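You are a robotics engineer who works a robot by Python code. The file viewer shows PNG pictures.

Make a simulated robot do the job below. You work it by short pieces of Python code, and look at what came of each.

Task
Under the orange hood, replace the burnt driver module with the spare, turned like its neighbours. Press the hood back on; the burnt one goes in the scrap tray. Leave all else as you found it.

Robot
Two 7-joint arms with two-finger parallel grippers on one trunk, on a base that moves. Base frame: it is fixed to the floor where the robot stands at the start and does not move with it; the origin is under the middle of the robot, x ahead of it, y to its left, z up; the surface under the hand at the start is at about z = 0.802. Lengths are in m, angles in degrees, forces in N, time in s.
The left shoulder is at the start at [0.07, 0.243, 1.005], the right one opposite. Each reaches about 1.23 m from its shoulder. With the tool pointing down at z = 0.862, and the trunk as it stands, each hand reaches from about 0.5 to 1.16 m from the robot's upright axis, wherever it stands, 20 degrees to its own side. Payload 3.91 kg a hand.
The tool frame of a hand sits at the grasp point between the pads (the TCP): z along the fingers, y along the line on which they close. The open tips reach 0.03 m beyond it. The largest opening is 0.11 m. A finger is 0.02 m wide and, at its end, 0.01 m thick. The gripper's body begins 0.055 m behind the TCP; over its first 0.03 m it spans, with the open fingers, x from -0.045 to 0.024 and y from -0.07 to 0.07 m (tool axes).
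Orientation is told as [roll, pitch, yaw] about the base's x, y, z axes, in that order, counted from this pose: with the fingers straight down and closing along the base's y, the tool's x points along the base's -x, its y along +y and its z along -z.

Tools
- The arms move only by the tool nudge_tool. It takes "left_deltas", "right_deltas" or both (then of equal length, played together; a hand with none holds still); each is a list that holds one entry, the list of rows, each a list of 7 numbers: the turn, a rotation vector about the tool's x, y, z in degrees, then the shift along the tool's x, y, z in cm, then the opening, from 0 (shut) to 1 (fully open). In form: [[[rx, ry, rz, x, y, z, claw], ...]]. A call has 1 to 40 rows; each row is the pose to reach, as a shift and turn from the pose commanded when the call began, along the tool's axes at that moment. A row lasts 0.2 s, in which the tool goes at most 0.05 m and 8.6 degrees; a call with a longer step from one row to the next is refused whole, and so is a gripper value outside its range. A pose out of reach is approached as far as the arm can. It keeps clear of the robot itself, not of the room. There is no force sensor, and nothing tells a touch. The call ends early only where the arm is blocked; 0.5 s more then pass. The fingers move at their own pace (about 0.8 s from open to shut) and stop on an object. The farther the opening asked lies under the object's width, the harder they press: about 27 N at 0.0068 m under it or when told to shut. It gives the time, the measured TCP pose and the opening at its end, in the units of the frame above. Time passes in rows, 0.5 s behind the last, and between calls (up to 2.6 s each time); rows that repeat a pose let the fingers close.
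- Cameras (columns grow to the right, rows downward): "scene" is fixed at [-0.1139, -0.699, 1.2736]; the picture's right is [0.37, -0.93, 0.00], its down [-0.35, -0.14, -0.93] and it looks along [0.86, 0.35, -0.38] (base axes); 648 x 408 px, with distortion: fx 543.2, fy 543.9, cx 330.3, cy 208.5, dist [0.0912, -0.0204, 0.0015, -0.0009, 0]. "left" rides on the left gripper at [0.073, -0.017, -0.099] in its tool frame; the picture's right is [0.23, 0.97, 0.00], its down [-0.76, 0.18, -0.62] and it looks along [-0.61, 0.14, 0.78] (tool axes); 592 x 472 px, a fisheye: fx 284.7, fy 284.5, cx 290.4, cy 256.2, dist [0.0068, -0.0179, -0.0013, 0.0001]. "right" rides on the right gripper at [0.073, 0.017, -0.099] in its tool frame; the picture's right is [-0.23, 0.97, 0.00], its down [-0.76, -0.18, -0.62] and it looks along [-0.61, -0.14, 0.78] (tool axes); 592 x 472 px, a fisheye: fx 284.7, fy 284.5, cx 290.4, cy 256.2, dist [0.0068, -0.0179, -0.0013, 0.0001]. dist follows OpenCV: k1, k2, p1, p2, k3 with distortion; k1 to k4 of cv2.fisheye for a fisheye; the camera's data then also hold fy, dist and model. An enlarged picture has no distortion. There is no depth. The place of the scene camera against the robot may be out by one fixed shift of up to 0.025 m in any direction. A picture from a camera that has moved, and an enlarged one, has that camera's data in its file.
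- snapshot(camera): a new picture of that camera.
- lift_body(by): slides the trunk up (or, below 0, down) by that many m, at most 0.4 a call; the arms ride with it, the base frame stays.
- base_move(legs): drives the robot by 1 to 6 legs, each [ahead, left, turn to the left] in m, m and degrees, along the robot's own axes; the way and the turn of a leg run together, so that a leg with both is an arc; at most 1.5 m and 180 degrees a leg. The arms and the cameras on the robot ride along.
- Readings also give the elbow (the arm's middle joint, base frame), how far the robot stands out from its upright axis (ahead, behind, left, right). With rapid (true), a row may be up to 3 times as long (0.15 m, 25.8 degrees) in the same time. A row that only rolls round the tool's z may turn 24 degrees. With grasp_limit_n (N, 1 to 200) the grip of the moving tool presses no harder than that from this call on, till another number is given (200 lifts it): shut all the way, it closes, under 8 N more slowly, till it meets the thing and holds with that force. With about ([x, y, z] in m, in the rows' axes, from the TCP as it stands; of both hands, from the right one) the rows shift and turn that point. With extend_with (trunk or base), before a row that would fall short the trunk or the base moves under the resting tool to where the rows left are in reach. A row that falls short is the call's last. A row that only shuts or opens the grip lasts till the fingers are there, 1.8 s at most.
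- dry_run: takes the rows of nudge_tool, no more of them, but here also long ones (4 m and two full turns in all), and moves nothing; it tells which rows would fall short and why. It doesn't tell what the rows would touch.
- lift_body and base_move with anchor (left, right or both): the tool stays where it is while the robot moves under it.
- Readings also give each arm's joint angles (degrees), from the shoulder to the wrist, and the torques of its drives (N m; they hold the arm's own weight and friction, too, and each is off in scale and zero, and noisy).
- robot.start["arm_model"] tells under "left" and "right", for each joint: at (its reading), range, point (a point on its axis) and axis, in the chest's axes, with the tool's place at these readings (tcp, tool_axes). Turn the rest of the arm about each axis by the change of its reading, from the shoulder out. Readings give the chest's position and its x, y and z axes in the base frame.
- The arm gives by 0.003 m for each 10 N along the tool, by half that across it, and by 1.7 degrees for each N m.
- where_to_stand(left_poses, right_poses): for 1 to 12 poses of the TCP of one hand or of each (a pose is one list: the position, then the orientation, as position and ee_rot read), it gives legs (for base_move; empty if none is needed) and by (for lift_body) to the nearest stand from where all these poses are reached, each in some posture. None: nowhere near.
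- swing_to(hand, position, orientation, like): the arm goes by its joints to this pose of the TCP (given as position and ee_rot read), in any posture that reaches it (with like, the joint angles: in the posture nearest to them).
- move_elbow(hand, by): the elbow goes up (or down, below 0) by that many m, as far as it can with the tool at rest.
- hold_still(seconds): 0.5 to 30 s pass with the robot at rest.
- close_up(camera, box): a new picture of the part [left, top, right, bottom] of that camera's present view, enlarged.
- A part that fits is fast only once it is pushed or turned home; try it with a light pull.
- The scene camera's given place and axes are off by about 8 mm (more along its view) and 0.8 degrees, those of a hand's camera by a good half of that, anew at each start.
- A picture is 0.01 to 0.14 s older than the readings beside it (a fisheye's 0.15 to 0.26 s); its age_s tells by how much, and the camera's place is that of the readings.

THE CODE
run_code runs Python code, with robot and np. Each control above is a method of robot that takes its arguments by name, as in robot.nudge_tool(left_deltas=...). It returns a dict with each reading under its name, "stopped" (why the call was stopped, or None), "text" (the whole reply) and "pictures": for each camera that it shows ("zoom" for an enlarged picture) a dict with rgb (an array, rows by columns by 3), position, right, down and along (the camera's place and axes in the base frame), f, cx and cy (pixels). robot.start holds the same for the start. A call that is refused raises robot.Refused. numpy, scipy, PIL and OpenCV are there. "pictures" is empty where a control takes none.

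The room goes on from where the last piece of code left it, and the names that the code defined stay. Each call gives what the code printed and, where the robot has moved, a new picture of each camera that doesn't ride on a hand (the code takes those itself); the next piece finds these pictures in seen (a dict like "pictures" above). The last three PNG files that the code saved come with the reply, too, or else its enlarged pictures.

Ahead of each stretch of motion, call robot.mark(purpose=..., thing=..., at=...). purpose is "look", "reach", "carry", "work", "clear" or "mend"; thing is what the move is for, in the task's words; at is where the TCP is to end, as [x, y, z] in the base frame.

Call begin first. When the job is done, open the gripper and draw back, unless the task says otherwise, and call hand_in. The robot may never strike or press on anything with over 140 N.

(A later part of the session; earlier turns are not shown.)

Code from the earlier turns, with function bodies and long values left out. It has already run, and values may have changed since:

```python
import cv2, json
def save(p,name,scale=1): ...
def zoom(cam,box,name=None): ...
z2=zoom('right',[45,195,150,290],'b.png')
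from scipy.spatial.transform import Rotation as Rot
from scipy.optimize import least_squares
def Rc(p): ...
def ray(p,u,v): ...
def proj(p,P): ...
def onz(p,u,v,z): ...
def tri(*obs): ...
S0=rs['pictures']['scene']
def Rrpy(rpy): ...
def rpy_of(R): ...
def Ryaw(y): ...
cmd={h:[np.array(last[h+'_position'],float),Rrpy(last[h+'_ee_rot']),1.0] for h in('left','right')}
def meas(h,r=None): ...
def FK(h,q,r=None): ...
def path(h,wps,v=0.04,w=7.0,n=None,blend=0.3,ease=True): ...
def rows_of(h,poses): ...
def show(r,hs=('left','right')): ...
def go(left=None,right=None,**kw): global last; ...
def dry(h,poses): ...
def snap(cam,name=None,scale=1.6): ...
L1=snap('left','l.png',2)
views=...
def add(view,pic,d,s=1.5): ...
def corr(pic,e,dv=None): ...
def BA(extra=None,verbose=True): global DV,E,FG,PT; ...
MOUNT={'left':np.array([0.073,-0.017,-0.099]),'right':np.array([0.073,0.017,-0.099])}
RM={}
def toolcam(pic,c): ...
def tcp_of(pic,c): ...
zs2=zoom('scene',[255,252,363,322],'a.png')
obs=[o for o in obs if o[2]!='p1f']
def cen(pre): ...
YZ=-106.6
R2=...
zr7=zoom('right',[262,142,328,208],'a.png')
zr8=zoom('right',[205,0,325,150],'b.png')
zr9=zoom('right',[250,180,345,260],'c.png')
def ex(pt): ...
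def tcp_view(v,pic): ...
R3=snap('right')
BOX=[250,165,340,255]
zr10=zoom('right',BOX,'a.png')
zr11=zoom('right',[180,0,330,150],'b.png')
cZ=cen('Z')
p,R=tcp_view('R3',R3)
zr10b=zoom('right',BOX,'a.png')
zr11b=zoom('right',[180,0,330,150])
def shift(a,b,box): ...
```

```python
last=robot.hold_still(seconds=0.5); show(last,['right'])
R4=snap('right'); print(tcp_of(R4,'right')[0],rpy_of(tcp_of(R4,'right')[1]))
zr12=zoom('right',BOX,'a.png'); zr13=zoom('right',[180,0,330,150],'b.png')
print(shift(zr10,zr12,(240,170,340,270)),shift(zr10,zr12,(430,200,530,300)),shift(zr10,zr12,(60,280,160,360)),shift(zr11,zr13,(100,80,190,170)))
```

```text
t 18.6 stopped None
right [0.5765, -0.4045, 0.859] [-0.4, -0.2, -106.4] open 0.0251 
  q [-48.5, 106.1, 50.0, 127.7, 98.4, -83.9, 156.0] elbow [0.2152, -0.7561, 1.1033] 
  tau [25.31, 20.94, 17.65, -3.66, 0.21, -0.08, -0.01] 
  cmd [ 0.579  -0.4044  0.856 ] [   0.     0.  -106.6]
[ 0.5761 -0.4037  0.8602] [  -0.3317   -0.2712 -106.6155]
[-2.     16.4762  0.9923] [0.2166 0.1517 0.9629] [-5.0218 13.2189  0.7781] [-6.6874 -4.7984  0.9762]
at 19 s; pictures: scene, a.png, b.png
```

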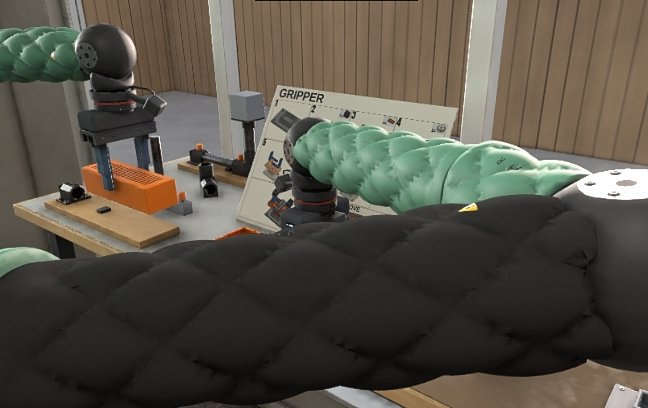

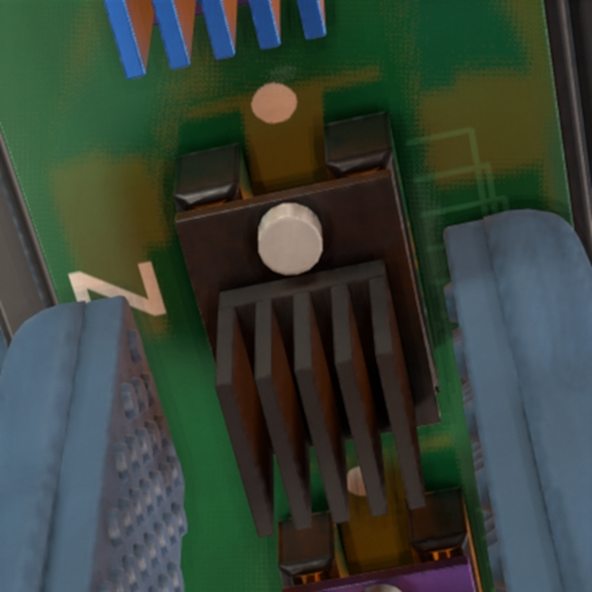

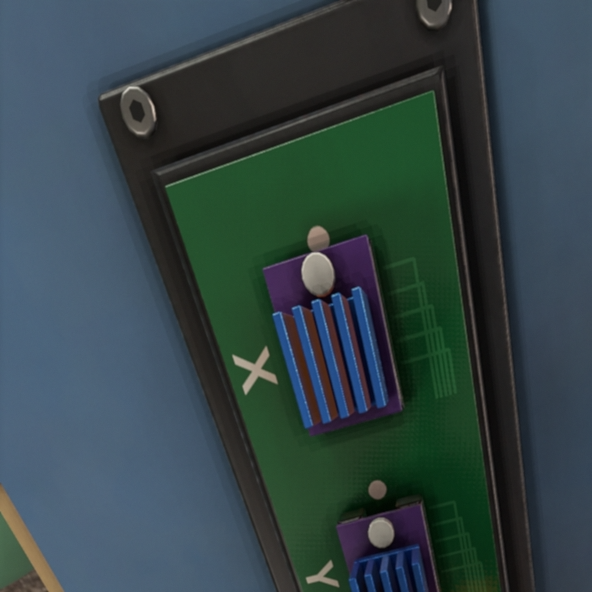

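```python
import inspect
views['R4']=('right',meas('right'))
add('R4',zr12,{'Z5n':(224,386),'Z5f':(264,535),'Z1n':(384,353),'Z1f':(417,508),'Zp5n':(176,220),'Zp1n':(390,169),'Zp1f':(440,420),'Zdot':(274,103),'Zpot':(291,242.5),'F+-0.0251':(126,296),'F++0.0251':(445,229)},2.5)
add('R4',zr13,{'sfl':(137.5,111.3),'sbl':(433.5,2),'Xdot':(318,237.5),'Ydot':(377,489.5),'gfl':(166,186),'gbl':(433,92)},1.5)
obs=[o for o in obs if not(o[0]=='R3' and o[2][0]=='F') and o[2]!='Edot']
VS={'L1':0.003,'R2':0.003,'R3':0.003}
def BA(extra=None,verbose=True,pts=True):
    global E,PT,DV,FG
    names=sorted({o[2] for o in obs if o[2][0]!='F'}); vn=[v for v in views if views[v][0]!='scene']; cams=['scene','left','right']
    P0=[]
    for n in names:
        oo=[(o[1],o[3],o[4]) for o in obs if o[2]==n]
        P0.append(PT[n] if n in PT else tri(*oo)[0] if len({o[0] for o in obs if o[2]==n})>1 else onz(*oo[0],0.82))
    x0=np.r_[np.concatenate([E[c] for c in cams]),np.concatenate([DV.get(v,np.zeros(6)) for v in vn]),FG,np.ravel(P0)]
    def un(x):
        e={c:x[6*i:6*i+6] for i,c in enumerate(cams)}; dv={v:x[18+6*i:24+6*i] for i,v in enumerate(vn)}; k=18+6*len(vn)
        return e,dv,x[k:k+3],dict(zip(names,x[k+3:].reshape(-1,3)))
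    groups={}
    for o in obs: groups.setdefault((o[0],id(o[1]),o[2][0]=='F'),[]).append(o)
    def res(x,det=False):
        e,dv,fg,pt=un(x); out=[]; dd=[]
        for (v,_,isF),oo in groups.items():
            c=views[v][0]; pic=oo[0][1]
            if isF:
                q=dict(pic); q['position']=MOUNT[c]; q['right'],q['down'],q['along']=RM[c].T; q=corr(q,e[c])
                P=[[fg[0]*(1 if k[1]=='+' else -1),(fg[1]+((float(k[3:])-0.11)/2 if len(k)>3 else 0))*(1 if k[2]=='+' else -1),fg[2]] for k in[o[2] for o in oo]]
            else: q=corr(pic,e[c],dv.get(v)); P=[pt[o[2]] for o in oo]
            r=(proj(q,np.array(P))-np.array([o[3:5] for o in oo]))/np.array([[o[5]] for o in oo]); out.append(r.ravel()); dd+=list(zip(oo,r))
        if det: return dd
        pr=[e['scene']/np.r_[[0.015]*3,[0.01]*3],e['left']/np.r_[[0.004]*3,[0.006]*3],e['right']/np.r_[[0.004]*3,[0.006]*3],(fg-[0.01,0.055,0.03])/[0.0005,0.0007,0.0007]]+[d/np.r_[[VS.get(v,0.0007)]*3,[0.004 if v in VS else 0.0015]*3] for v,d in dv.items()]
        if extra: pr.append(extra(pt))
        return np.concatenate(out+pr)
    s=least_squares(res,x0,x_scale=1e-3,loss='soft_l1',f_scale=2); E,DV,FG,PT=un(s.x)
    if verbose:
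        for c in cams: print(c,E[c][:3]*1000,np.degrees(E[c][3:]))
        print('fg',FG,'cost',s.cost)
        for v in vn: print(v,DV[v][:3]*1000,np.degrees(DV[v][3:]))
        for o,r in res(s.x,True):
            if np.abs(r).max()>1.5: print('  big',o[0],o[2],r)
        if pts:
            for n in names: print(n,PT[n])
BA(ex,pts=False)
cZ=cen('Z');cE=cen('E');cS=cen('f')
p,R=tcp_view('R4',R4); print(p,rpy_of(R),'Z in tool',R.T@(cZ-p),[R.T@(PT[k]-p) for k in('Zp5n','Zp1n','Zp1f','Zp5f')],PT['pin1'],PT['p1n'],PT['Zdot'])
```

```text
scene [ 2.5345 14.9369  5.4139] [0.2436 0.1727 0.576 ]
left [2.248  3.3183 6.9493] [-0.0043  0.0617 -0.0947]
right [-4.241  -0.5909 -4.1051] [0.3321 0.1908 0.1058]
fg [0.0097 0.0558 0.03  ] cost 32.00146116144663
L0 [ 0. -0.  0.] [-0.  0.  0.]
R0 [-0.0571  0.1189  0.2499] [ 0.0127  0.0006 -0.0057]
L1 [-0.9173 -0.6721 -1.4585] [-0.0246  0.0112 -0.0132]
R2 [ 0.061  -2.4765 -0.8538] [0.0203 0.0607 0.0538]
R3 [-0.0003  0.1009  2.7271] [-0.0141  0.0426  0.0105]
R4 [ 0.1015  0.0423 -0.2297] [ 0.0155 -0.0176  0.0172]
  big R0 Zp1f [-2.0672  0.4895]
Z [ 0.5769 -0.404   0.8431] len 0.0147 w 0.0126 dir 72.98 73.21
E [ 0.5656 -0.4423  0.843 ] len 0.0147 w 0.0126 dir 73.41 73.58
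f [ 0.7026 -0.2977  0.8269] len 0.0154 w 0.0127 dir -135.77 223.3
[ 0.5762 -0.4036  0.86  ] [  -0.3192   -0.2513 -106.5983] Z in tool [-0.0001  0.0009  0.0169] [array([ 0.0144, -0.0078,  0.0321]), array([0.0148, 0.01  , 0.032 ]), array([-0.0092,  0.0098,  0.0316]), array([-0.0083, -0.0073,  0.0326])] [ 0.6895 -0.3014  0.8018] [ 0.686  -0.3015  0.8119] [ 0.582  -0.3872  0.8161]
at 19 s; pictures: none, as the robot has not moved
```

```python
p,R,o=cmd['right']; p2=p+R@[0,0.0009,0.0008]
r=go(right=[(p2,R,0.15),(p2,R,0.0),(p2,R,0.0),(p2,R,0.0),(p2,R,0.0)])
SOCK_CMD=(p2.copy(),R.copy()); SOCK_MEAS=meas('right')
R5=snap('right'); print(tcp_of(R5,'right')[0],rpy_of(tcp_of(R5,'right')[1]))
zr14=zoom('right',BOX,'a.png'); zr15=zoom('right',[180,0,330,150],'b.png'); zr16=zoom('right',[240,90,330,180],'c.png')
```

```text
t 19.9 stopped None
right [0.5773, -0.4048, 0.8594] [-0.4, -0.1, -106.4] open 0.0129 
  q [-48.5, 106.0, 49.9, 127.7, 98.3, -83.7, 155.9] elbow [0.2152, -0.7561, 1.1033] 
  tau [23.85, 19.84, 16.36, -3.24, 0.32, -0.36, -0.09] 
  cmd [ 0.5799 -0.4047  0.8552] [   0.     0.  -106.6]
[ 0.578  -0.4036  0.8578] [  -0.2408   -0.1081 -106.6242]
at 20 s; pictures: scene, a.png, b.png, c.png
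```

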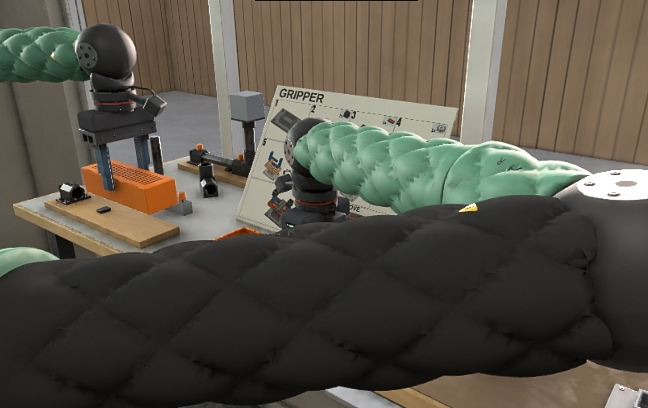

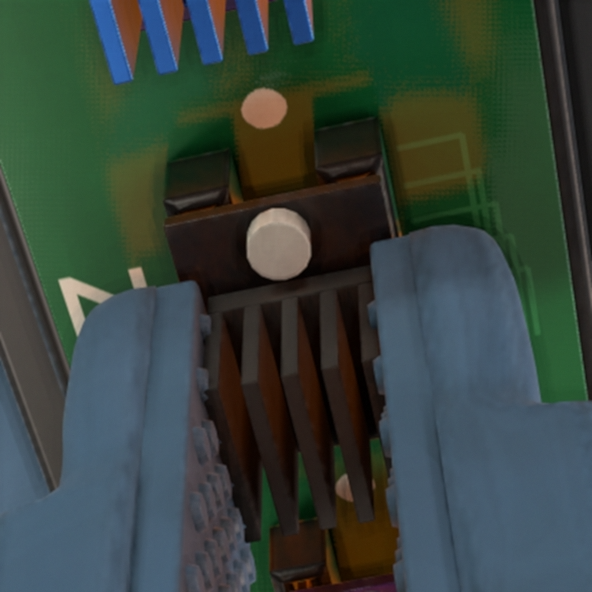

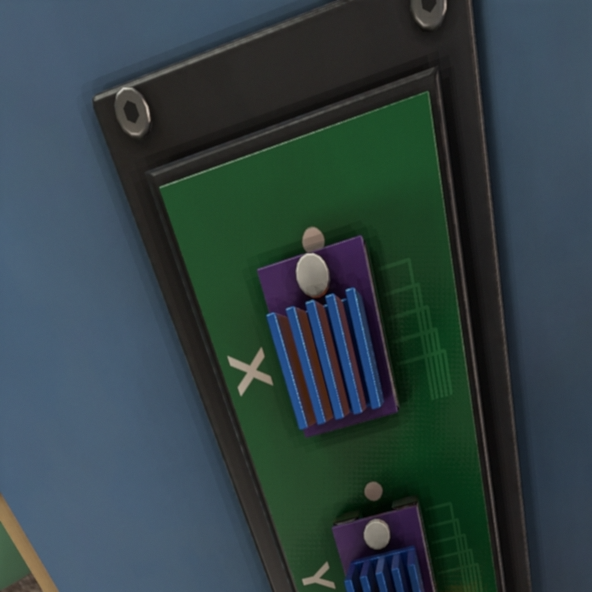

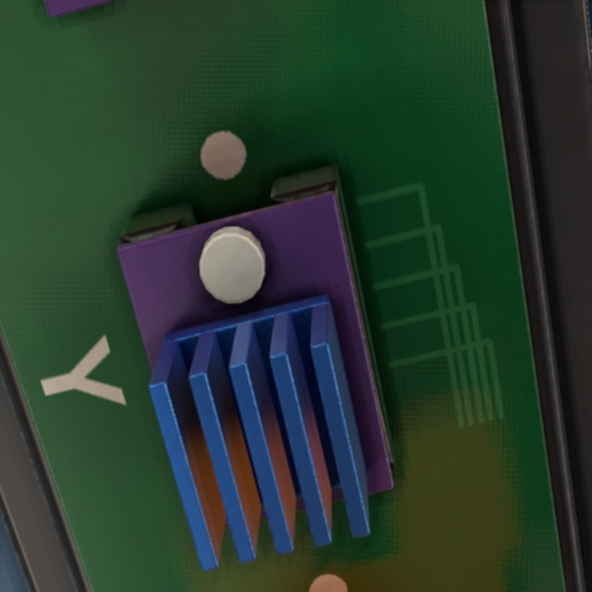

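```python
p,R=SOCK_CMD
robot.mark(purpose='work',thing='burnt driver module',at=list(p+[0,0,0.016]))
r=go(right=[(p+[0,0,dz/1000],R,0.0) for dz in(1.5,3,4.5,6,7.5,9,11,13,16,16)])
R6=snap('right'); print(tcp_of(R6,'right')[0],rpy_of(tcp_of(R6,'right')[1]))
zr17=zoom('right',BOX,'a.png')
print(shift(zr14,zr17,(235,195,325,290)))
```

```text
t 22.1 stopped None
right [0.5763, -0.4044, 0.8744] [-0.4, 0.0, -106.5] open 0.0128 
  q [-47.1, 106.1, 50.2, 127.5, 99.7, -85.0, 155.7] elbow [0.2144, -0.7542, 1.1049] 
  tau [24.97, 21.55, 17.59, -3.97, 0.15, -0.04, -0.02] 
  cmd [ 0.5799 -0.4047  0.8712] [   0.     0.  -106.6]
[ 0.576  -0.4045  0.8741] [  -0.4122   -0.1632 -106.6393]
[-0.6223 -0.2493  0.9896]
at 22 s; pictures: scene, a.png
```

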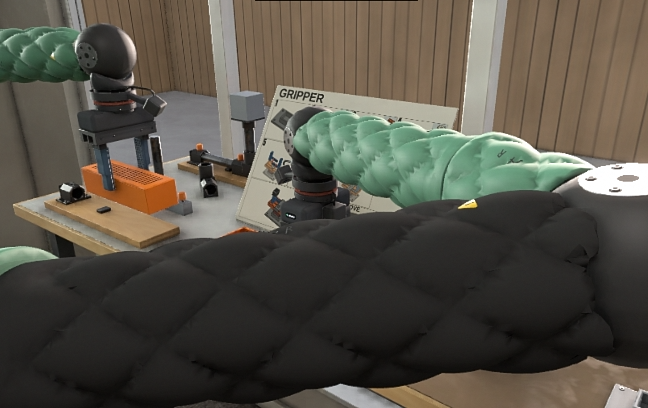

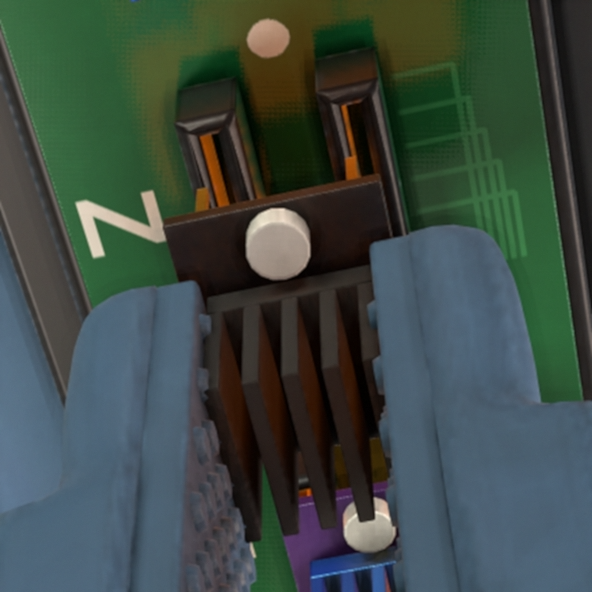

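```python
BOX2=[262,160,322,220]
zr18=zoom('right',BOX2,'a.png'); zr19=zoom('right',[180,0,330,150]); zr20=zoom('right',[240,90,330,180]); zr21=zoom('right',[215,60,365,210],'b.png')
R6_CMD=tuple(cmd['right']); R6_MEAS=meas('right')
q=corr(z2,E['right'],DV['R0'])
print([onz(q,u,v,0.802) for u,v in[(420,197),(533,352)]])
for z in(0.82,0.83,0.84): C=np.array([onz(q,u,v,z) for u,v in[(118,272),(392,220),(512,391),(272,428)]]); print(z,C[:,:2].ravel(),C.mean(0))
p,R=SOCK_CMD
ps=path('right',[(p+[0.003,-0.003,0.075],R,0),([0.62,-0.58,0.99],Ryaw(-85),0),([0.62,-0.85,0.99],Ryaw(-50),0),([0.585,-1.03,0.92],Ryaw(-30),0)],v=0.045)
print(len(ps)); r=dry('right',ps)
```

```text
[array([ 0.5442, -0.9752,  0.802 ]), array([ 0.6264, -0.9776,  0.802 ])]
0.82 [ 0.54   -1.1024  0.5445 -0.9763  0.6338 -0.9837  0.6283 -1.1077] [ 0.5867 -1.0426  0.82  ]
0.83 [ 0.5366 -1.0887  0.541  -0.9667  0.6274 -0.9738  0.6221 -1.0938] [ 0.5818 -1.0308  0.83  ]
0.84 [ 0.5332 -1.0749  0.5375 -0.957   0.621  -0.964   0.6158 -1.0799] [ 0.5769 -1.0189  0.84  ]
18
every row is in reach
at 22 s; pictures: scene, a.png, b.png
```

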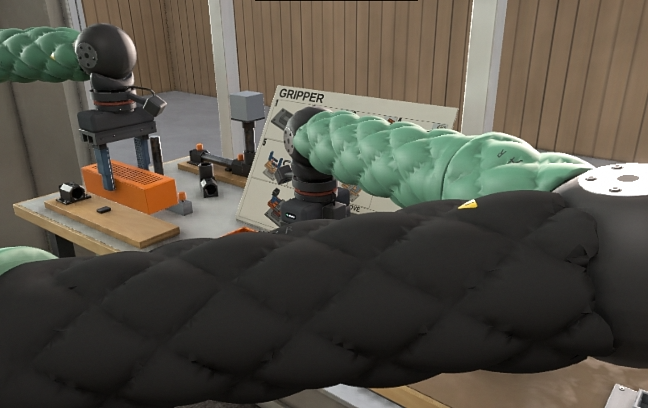

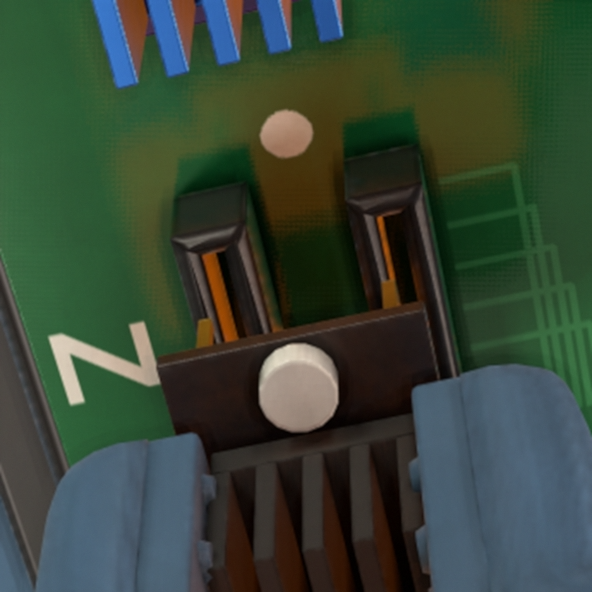

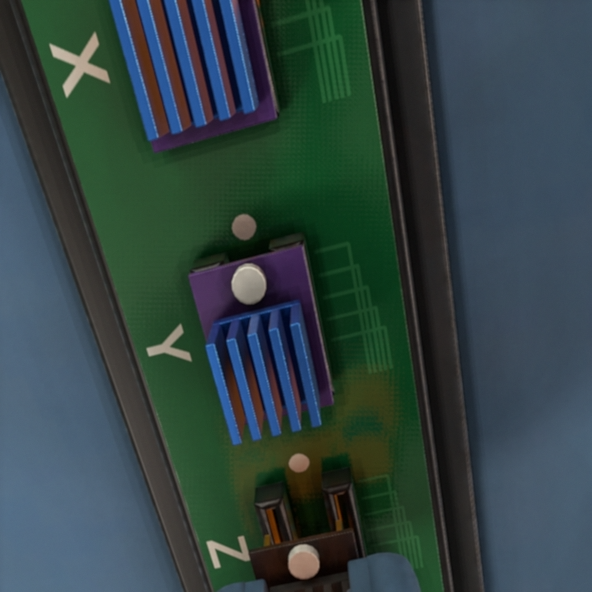

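```python
p,R=SOCK_CMD
ps=path('right',[(p+[0.003,-0.003,0.075],R,0),([0.62,-0.58,0.99],Ryaw(-85),0),([0.62,-0.85,0.99],Ryaw(-50),0),([0.586,-1.03,0.93],Ryaw(-30),0),([0.584,-1.037,0.885],Ryaw(-30),0)],v=0.045)
robot.mark(purpose='carry',thing='burnt driver module',at=[0.584,-1.037,0.848])
r=go(right=ps+ps[-1:])
R7=snap('right','r.png',2); print(tcp_of(R7,'right')[0],rpy_of(tcp_of(R7,'right')[1]))
zs5=zoom('scene',[298,268,352,304],'a.png')
```

```text
t 26.9 stopped None
right [0.5822, -1.0376, 0.8883] [0.0, 0.1, -30.1] open 0.0128 
  q [-44.3, 95.8, 47.2, 59.5, 92.1, -94.0, 3.7] elbow [0.1456, -0.7786, 1.0509] 
  tau [21.26, 37.93, 17.45, -1.68, 0.27, -0.12, -0.04] 
  cmd [ 0.584 -1.037  0.885] [  0.   0. -30.]
[ 0.5817 -1.0355  0.8874] [ -0.0141  -0.0369 -30.1376]
at 27 s; pictures: scene, r.png, a.png
```

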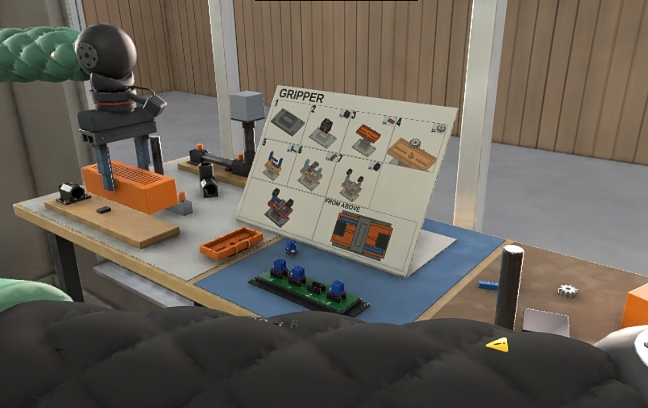

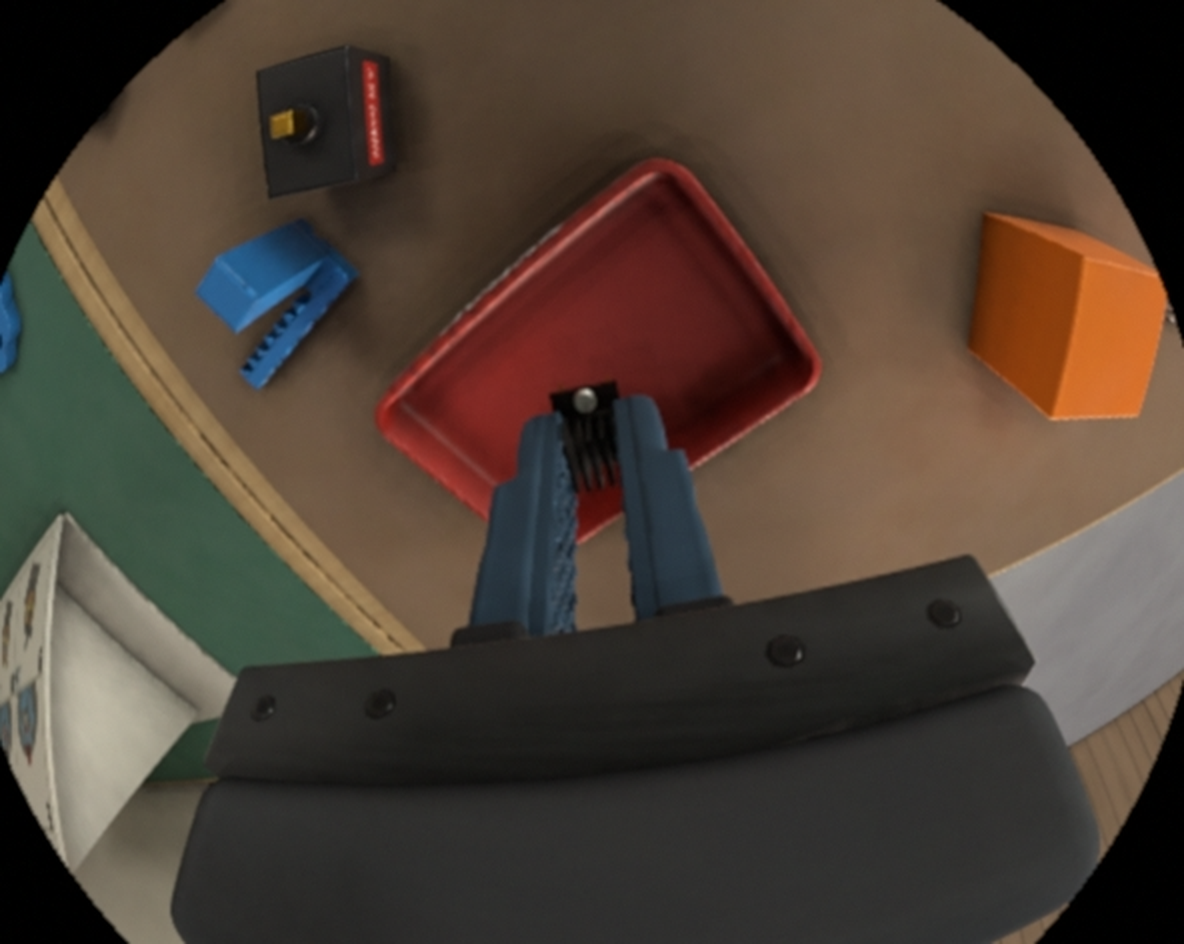

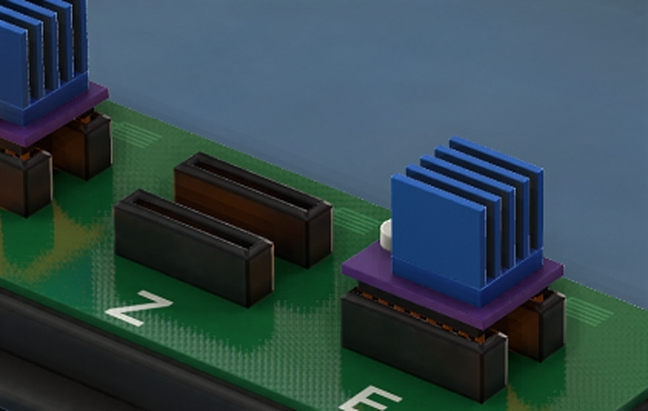

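```python
q0=corr(z2,E['right'],DV['R0']); q7=corr(R7,E['right'])
print(tri((q0,512,391),(q7,410,184)),tri((q0,118,272),(q7,189,208)),tri((q0,402,208),(q7,330,80)))
print([onz(q7,u/2,v/2,0.805) for u,v in[(660,205),(787,365),(412,415)]],onz(q0,300,395,0.805))
p,R,o=cmd['right']; p2=np.array([0.585,-1.037,0.8445])
r=go(right=path('right',[(p2,R,0)],v=0.015)+[(p2,R,0)])
zr22=zoom('right',BOX,'a.png'); print(shift(zr14,zr22,(235,195,325,290)))
```

```text
(array([ 0.6263, -0.9746,  0.8283]), [0.0018, 0.0018]) (array([ 0.5386, -1.0943,  0.8257]), [0.0006, 0.0006]) (array([ 0.5429, -0.9733,  0.8153]), [0.0005, 0.0005])
[array([ 0.5558, -0.9822,  0.805 ]), array([ 0.6295, -0.9828,  0.805 ]), array([ 0.5507, -1.098 ,  0.805 ])] [ 0.6225 -1.0991  0.805 ]
t 28.3 stopped None
right [0.584, -1.0358, 0.8481] [0.0, 0.2, -30.1] open 0.0128 
  q [-46.6, 95.4, 45.1, 60.0, 93.9, -90.1, 3.9] elbow [0.1456, -0.776, 1.0398] 
  tau [20.45, 36.23, 17.14, -2.05, 0.22, -0.04, -0.04] 
  cmd [ 0.585  -1.037   0.8445] [  0.   0. -30.]
[0.4681 1.1797 0.9585]
at 28 s; pictures: scene, a.png
```

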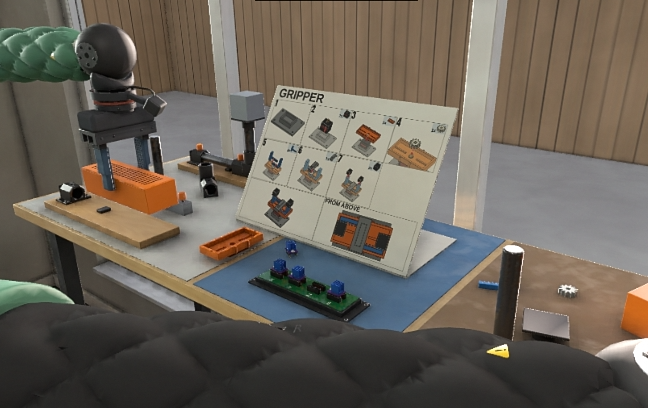

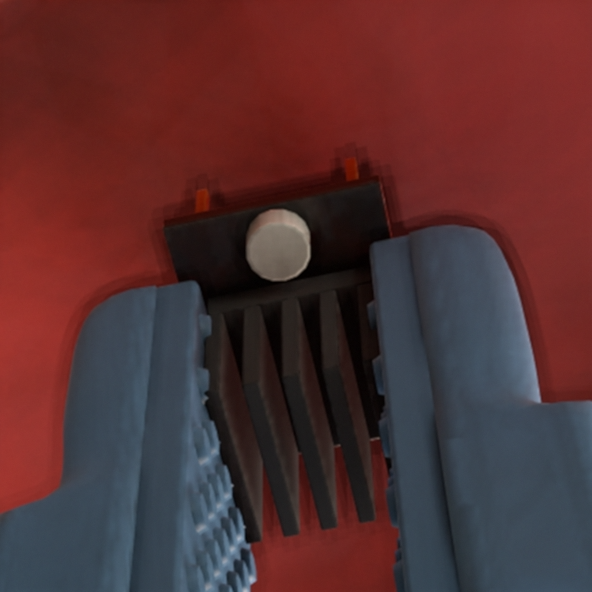

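```python
p,R,o=cmd['right']
robot.mark(purpose='clear',thing='burnt driver module',at=[0.59,-1.03,0.9])
r=go(right=[(p,R,0.2),(p,R,0.28),(p+[0,0,0.004],R,0.28),(p+[0,0,0.018],R,0.28),(p+[0.002,0.002,0.04],R,0.28),(p+[0.005,0.007,0.056],R,0.28)])
zr23=zoom('right',[170,60,430,300],'a.png')
S1=corr(S0,E['scene'])
a,b=[onz(S1,u/2,v/2,0.802) for u,v in[(473,440),(810,556)]]; n=np.cross(b-a,[0,0,-1]); n/=np.linalg.norm(n); print(a,b,n,(cS-a)@n)
YS=43.8
ps=path('right',[([0.625,-0.87,0.99],Ryaw(-15),0.28),([0.63,-0.58,0.99],Ryaw(15),0.28),([0.695,-0.32,0.94],Ryaw(41),0.28),([0.7046,-0.298,0.885],Ryaw(YS),0.28)],v=0.045)
print(len(ps)); r=dry('right',ps)
```

```text
t 30.4 stopped None
right [0.5903, -1.0286, 0.9021] [0.0, 0.3, -30.0] open 0.031 
  q [-42.3, 96.7, 45.7, 59.7, 92.7, -95.0, 4.5] elbow [0.1482, -0.7737, 1.0575] 
  tau [22.1, 38.24, 17.3, -1.59, 0.19, -0.14, 0.03] 
  cmd [ 0.59   -1.03    0.9005] [  0.   0. -30.]
[ 0.808 -0.119  0.802] [ 0.6893 -0.5176  0.802 ] [ 0.9584 -0.2855  0.    ] -0.05003416953178085
20
every row is in reach
at 30 s; pictures: scene, a.png
```

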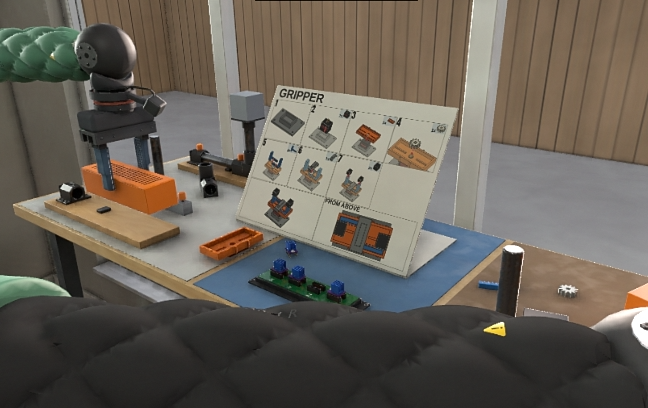

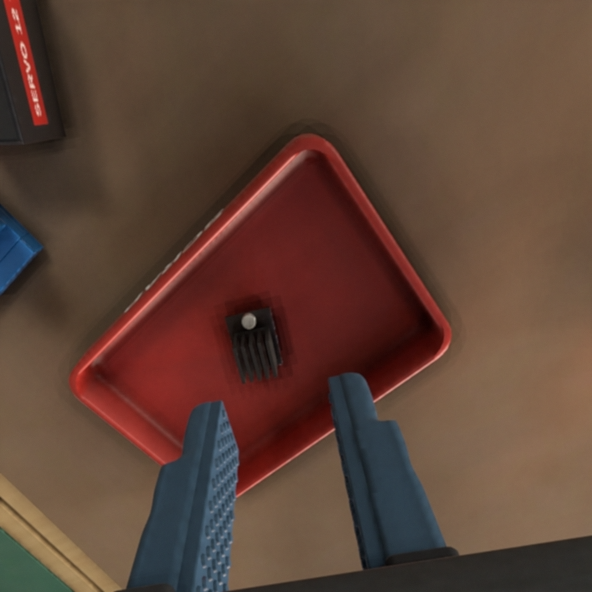

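```python
t=(b-a)/np.linalg.norm(b-a)
for base,(u,v) in((a,(556,171)),(b,(917,217))):
    o,d=ray(S1,u/2,v/2); s=((base-o)@t)/(d@t); P=o+s*d; print(P,(P-base)@n,np.degrees(np.arctan2((P-base)@n,P[2]-0.802)))
qL=corr(L1,E['left'],DV['L1']); qR=corr(R2,E['right'],DV['R2'])
for oo in([(S1,785/2,454/2),(qL,50,80),(qR,1063/2,413/2)],[(S1,768/2,517/2),(qL,116,68.5),(qR,951/2,368/2)]):
    P,e=tri(*oo); print(P,e,(P-a)@n,np.degrees(np.arctan2((P-a)@n,P[2]-0.802)))
Rg=Ryaw(YS); pg=np.array([0.7026,-0.2977,0.8434])
for lean in(25,28,30):
    N=n*np.cos(np.radians(lean))-np.array([0,0,1])*np.sin(np.radians(lean))
    print(lean,[(-(pg+Rg@np.array(c)-a)@N).round(4) for c in[(-0.045,-0.07,-0.055),(-0.045,0.07,-0.055),(0.024,-0.07,-0.055),(-0.01,-0.026,0.03)]])
```

```text
[ 0.9483 -0.1608  1.0658] 0.1463495860874155 29.017083612786223
[ 0.8381 -0.5619  1.0643] 0.15525398631591955 30.625024284038975
[ 0.7341 -0.4811  0.8706] [0.0014, 0.0016, 0.0012] 0.032493303609970575 25.331745201090435
[ 0.7078 -0.4742  0.8222] [0.0005, 0.0011, 0.0008] 0.005374654734289595 14.9293028241609
25 [np.float64(0.0108), np.float64(0.1211), np.float64(0.0417), np.float64(0.0252)]
28 [np.float64(0.0161), np.float64(0.1235), np.float64(0.0462), np.float64(0.0252)]
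30 [np.float64(0.0196), np.float64(0.125), np.float64(0.0491), np.float64(0.0252)]
at 30 s; pictures: none, as the robot has not moved
```

```python
robot.mark(purpose='reach',thing='spare driver module',at=[0.7026,-0.2977,0.8434])
r=go(right=ps+ps[-1:]*1)
R8=snap('right','r.png',2); print(tcp_of(R8,'right')[0],rpy_of(tcp_of(R8,'right')[1]))
zr24=zoom('right',[262,145,328,211],'a.png')
```

```text
t 35.0 stopped None
right [0.7024, -0.2993, 0.8878] [-0.1, 0.0, 43.6] open 0.031 
  q [-50.8, 128.2, 49.4, 114.1, 107.9, -73.9, 7.8] elbow [0.3615, -0.6529, 1.2116] 
  tau [36.94, 14.44, 18.09, -6.67, 0.24, -0.06, -0.03] 
  cmd [ 0.7046 -0.298   0.885 ] [ 0.   0.  43.8]
[ 0.701  -0.2977  0.8878] [-0.1158  0.0659 43.5025]
at 35 s; pictures: scene, r.png, a.png
```

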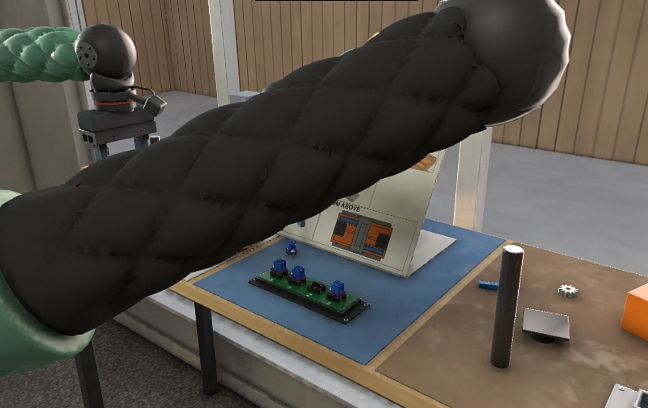

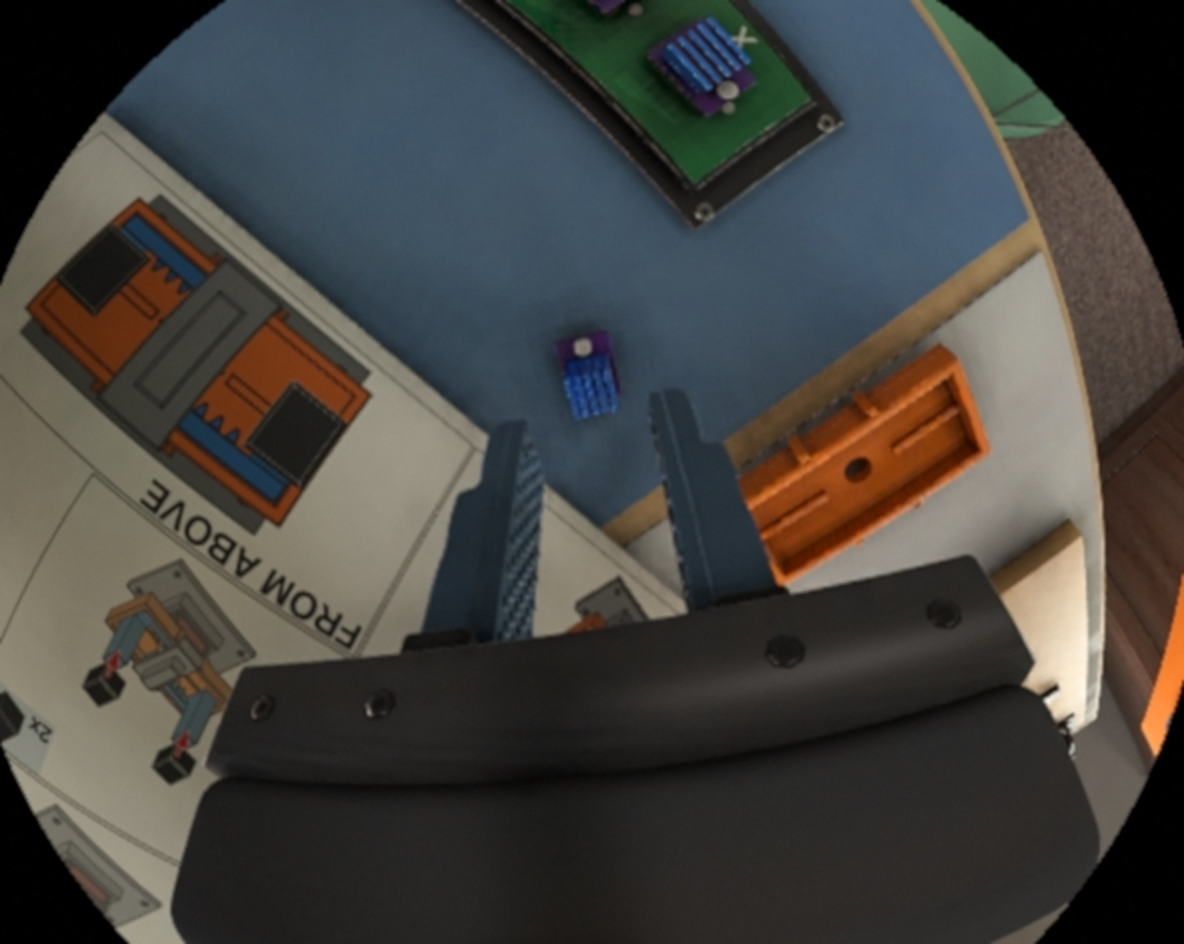

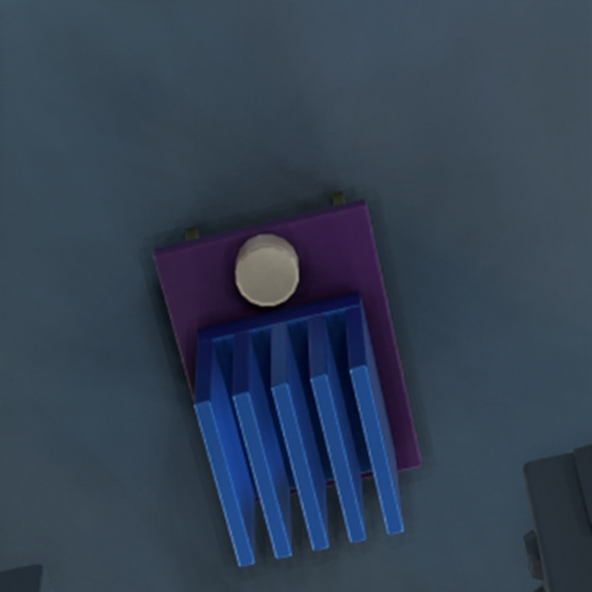

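```python
views['R8']=('right',meas('right'))
add('R8',zr24,{'f5n':(203,404),'f5f':(247,565),'f1n':(358,367),'f1f':(396,532),'p5n':(155,254),'p1n':(367,206),'pot':(268,275)},2.5)
add('R8',R8,{'sbl':(704/2-.25,212/2-.25),'sfl':(826/2-.25,123/2-.25)},0.7)
BA(ex,pts=False)
cZ=cen('Z');cS=cen('f')
p,R=tcp_view('R8',R8); print(p,rpy_of(R),'S in tool',R.T@(cS-p),[R.T@(PT[k]-p) for k in('p5n','p1n','f5n','f1n','f5f','f1f')])
p4,R4_=tcp_view('R4',R4); print('Z in tool at R4',R4_.T@(cZ-p4),[R4_.T@(PT[k]-p4) for k in('Zp5n','Zp1n')])
```

```text
scene [ 4.7381 14.3995  6.0196] [0.2105 0.0147 0.6035]
left [2.1318 3.3493 6.8766] [ 0.0048  0.1032 -0.0937]
right [-4.2428 -0.642  -4.2654] [0.3075 0.189  0.1065]
fg [0.0098 0.0558 0.03  ] cost 34.0059743236951
L0 [-0. -0.  0.] [ 0.  0. -0.]
R0 [-0.098   0.1577  0.3327] [ 0.0225 -0.0034 -0.0196]
L1 [-0.2276 -0.0326 -1.5055] [-0.0266  0.0029  0.0266]
R2 [ 0.1478 -2.2352 -0.885 ] [0.0126 0.0656 0.0725]
R3 [0.0652 0.2796 2.6823] [-0.0079  0.0454  0.0253]
R4 [ 0.1612  0.2099 -0.274 ] [ 0.0241 -0.018   0.0272]
R8 [-0.0666 -0.259  -0.0299] [-0.0154  0.     -0.0038]
  big R0 hfr [1.095 1.738]
  big R0 Zp1f [-2.0007  0.4053]
Z [ 0.577  -0.4038  0.8432] len 0.0147 w 0.0126 dir 73.0 73.23
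f [ 0.7033 -0.2968  0.8264] len 0.015 w 0.0127 dir -135.82 224.72
[ 0.7009 -0.298   0.8877] [-0.1269  0.0765 43.4986] S in tool [-0.0027 -0.0006  0.0613] [array([ 0.0118, -0.0096,  0.0763]), array([0.0118, 0.0082, 0.0764]), array([ 0.0047, -0.007 ,  0.0612]), array([0.005 , 0.0056, 0.0611]), array([-0.0103, -0.0069,  0.0615]), array([-0.01  ,  0.0058,  0.0613])]
Z in tool at R4 [-0.      0.0009  0.0168] [array([ 0.0144, -0.0078,  0.032 ]), array([0.0149, 0.01  , 0.0319])]
at 35 s; pictures: none, as the robot has not moved
```

```python
p,R,o=cmd['right']; p2=p+R@[-0.0027,-0.0006,0.0450]
ps=path('right',[(p2,Ryaw(44.2),0.22)],v=0.018)
r=go(right=ps+ps[-1:]*2)
R9=snap('right'); print(tcp_of(R9,'right')[0],rpy_of(tcp_of(R9,'right')[1]))
zr25=zoom('right',BOX,'a.png'); save(zr14,'b.png')
zs6=zoom('scene',[262,215,322,260],'c.png')
```

```text
t 37.0 stopped None
right [0.7024, -0.2946, 0.8447] [0.2, 0.2, 43.9] open 0.0248 
  q [-52.7, 129.5, 46.5, 114.4, 106.2, -69.5, 8.1] elbow [0.3763, -0.6422, 1.206] 
  tau [38.56, 13.27, 17.63, -6.07, 0.22, -0.13, -0.03] 
  cmd [ 0.707  -0.2966  0.84  ] [ 0.   0.  44.2]
[ 0.7029 -0.2946  0.8438] [ 0.3327  0.0631 43.8516]
at 37 s; pictures: scene, a.png, b.png, c.png
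```

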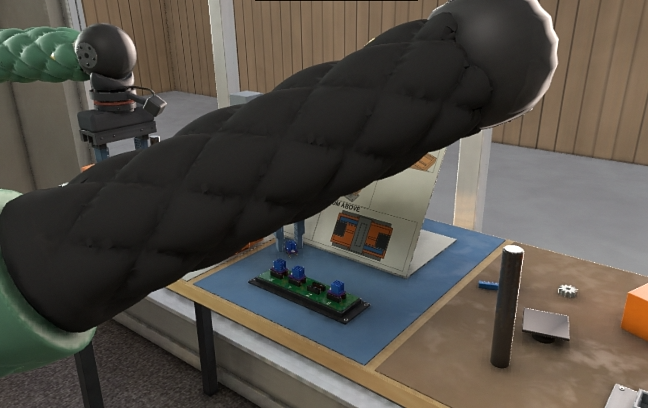

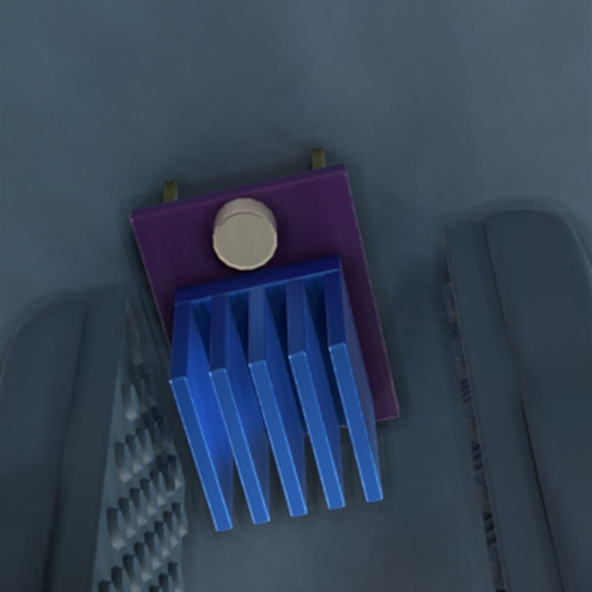

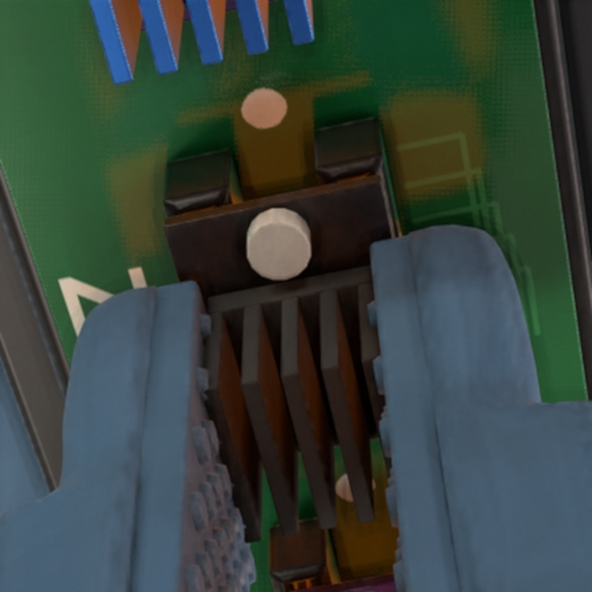

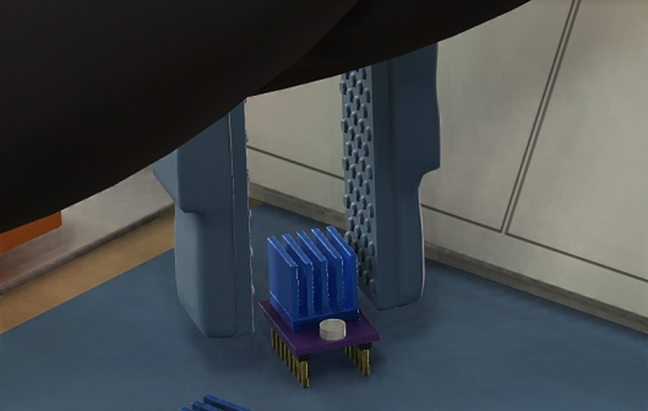

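```python
Snow=snap('scene'); print('sign shift',shift(S0,Snow,(325,205,400,260)),'post',shift(S0,Snow,(495,240,530,290)))
MOD={'5n':(.0074,-.0063,0),'1n':(.0074,.0063,0),'5f':(-.0074,-.0063,0),'1f':(-.0074,.0063,0),
     '4n':(.0074,-.00315,0),'3n':(.0074,0,0),'2n':(.0074,.00315,0),'4f':(-.0074,-.00315,0),'3f':(-.0074,0,0),'2f':(-.0074,.00315,0),
     'p5n':(.0146,-.0089,.0151),'p1n':(.0146,.0089,.0151),'p1f':(-.009,.0089,.0151)}
def pnp(pic,d,full=False,x0=(0,0,0.016)):
    q=toolcam(pic,'right'); P=np.array([MOD[k] for k in d]); U=np.array(list(d.values()),float)
    def f(x):
        rv=[x[4],x[5],x[3]] if full else [0,0,x[3]]
        return (proj(q,P@Rot.from_rotvec(rv).as_matrix().T+x[:3])-U).ravel()
    s=least_squares(f,np.r_[x0,0,0,0][:6 if full else 4],x_scale=1e-3); print('pos mm',s.x[:3]*1000,'rot z,x,y',np.degrees(s.x[3:]),'rms',np.sqrt(np.mean(s.fun**2)).round(2)); return s.x
dS={'5n':(178,379),'5f':(224,529),'4n':(217,371),'4f':(262,522),'3n':(257,363),'3f':(299,515),'2n':(297,354),'2f':(337,507),'1n':(337,346),'1f':(374,500),'p5n':(132,218),'p1n':(346,169),'p1f':(399,416)}
xS=pnp(zr25,dS); pnp(zr25,dS,True)
dZ4={'5n':(224,386),'5f':(264,535),'1n':(384,353),'1f':(417,508),'p5n':(176,220),'p1n':(390,169),'p1f':(440,420)}
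pnp(zr12,dZ4); pnp(zr12,dZ4,True)
dZ={'4n':(249,383),'4f':(291,534),'3n':(289,375),'3f':(328,527),'2n':(329,366),'2f':(366,520),'5f':(254,541),'p5n':(165,227),'p1n':(380,178)}
xZ=pnp(zr22,dZ); pnp(zr22,dZ,True)
```

```text
sign shift [0.116  0.003  0.9309] post [-0.0192 -0.0377  0.9949]
pos mm [ 0.5511 -2.5128 17.9342] rot z,x,y [-0.2065] rms 1.1
pos mm [ 0.5371 -2.5336 18.0162] rot z,x,y [-0.4028 -0.2342 -0.7641] rms 0.81
pos mm [ 0.4103  1.0071 16.001 ] rot z,x,y [0.1861] rms 1.69
pos mm [ 0.368   0.9545 16.0892] rot z,x,y [-0.0198 -0.5008 -0.0863] rms 1.59
pos mm [-0.2808 -0.1762 16.675 ] rot z,x,y [0.2894] rms 1.31
pos mm [-0.2243 -0.218  16.5938] rot z,x,y [-0.3632 -1.3129 -0.2315] rms 0.88
at 37 s; pictures: none, as the robot has not moved
```

```python
p,R,o=cmd['right']; p2=p+R@[0.0005,-0.0025,0.0020]
r=go(right=[(p2,R,0.22),(p2,R,0.17),(p2,R,0.12),(p2,R,0.0),(p2,R,0.0),(p2,R,0.0)])
zr26=zoom('right',BOX,'a.png'); zs7=zoom('scene',[262,215,322,260],'c.png')
print(shift(zr22,zr26,(235,195,325,290)))
```

```text
t 38.6 stopped None
right [0.7047, -0.2971, 0.8411] [0.1, 0.3, 44.5] open 0.0171 
  q [-52.8, 129.5, 46.3, 114.1, 106.0, -69.5, 7.4] elbow [0.3764, -0.6426, 1.204] 
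  tau [38.34, 13.31, 17.73, -5.95, 0.29, -0.18, -0.07] 
  cmd [ 0.7083 -0.2987  0.838 ] [ 0.   0.  44.2]
[-1.0622  9.8143  0.9509]
at 39 s; pictures: scene, a.png, c.png
```

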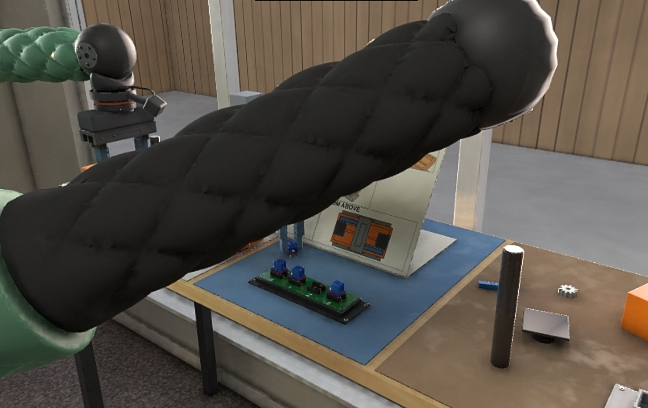

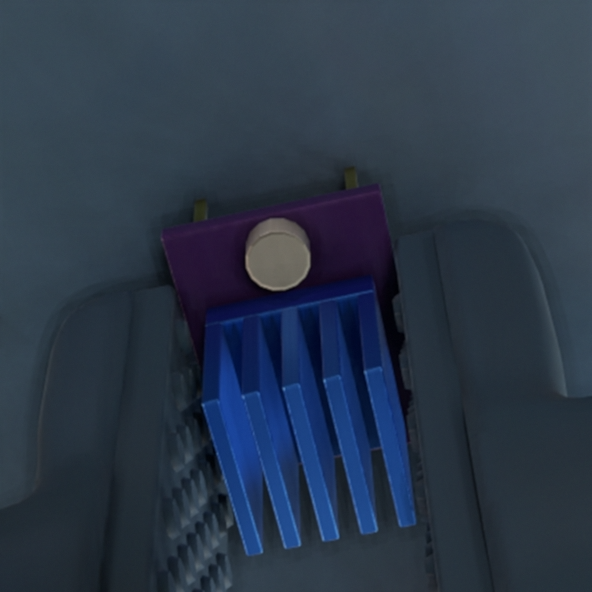

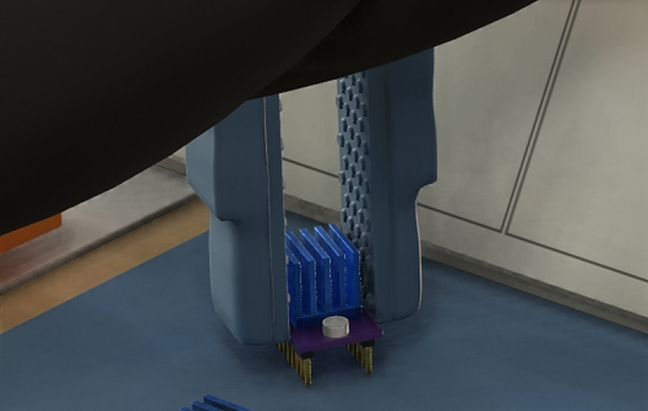

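```python
dS2={'5n':(210,402),'5f':(254,554),'4n':(251,393),'4f':(292,547),'3n':(291,385),'3f':(330,540),'2n':(332,377),'2f':(368,532),'1n':(373,368),'1f':(406,525),'p5n':(163,237),'p1n':(380,188)}
pnp(zr26,dS2)
p,R,o=cmd['right']; p2=p+R@[0,0,-0.0021]
robot.mark(purpose='mend',thing='spare driver module',at=list(meas('right')[0]+[0,0,0.002]))
r=go(right=[(p,R,0.2),(p2,R,0.2),(p2,R,0.19),(p2,R,0.12),(p2,R,0.0),(p2,R,0.0),(p2,R,0.0)])
zr27=zoom('right',BOX,'a.png'); zs8=zoom('scene',[262,215,322,260],'c.png')
print(shift(zr22,zr27,(235,195,325,290)))
```

```text
pos mm [-0.1649 -0.0967 14.8144] rot z,x,y [0.1555] rms 0.89
t 40.2 stopped None
right [0.705, -0.2977, 0.8428] [0.2, -0.1, 44.4] open 0.0131 
  q [-52.7, 129.3, 46.4, 114.2, 106.1, -69.3, 7.3] elbow [0.3741, -0.6468, 1.2056] 
  tau [37.81, 13.6, 17.81, -6.06, 0.28, -0.11, -0.09] 
  cmd [ 0.7083 -0.2987  0.8401] [ 0.   0.  44.2]
[-1.2346 -0.1481  0.9562]
at 40 s; pictures: scene, a.png, c.png
```

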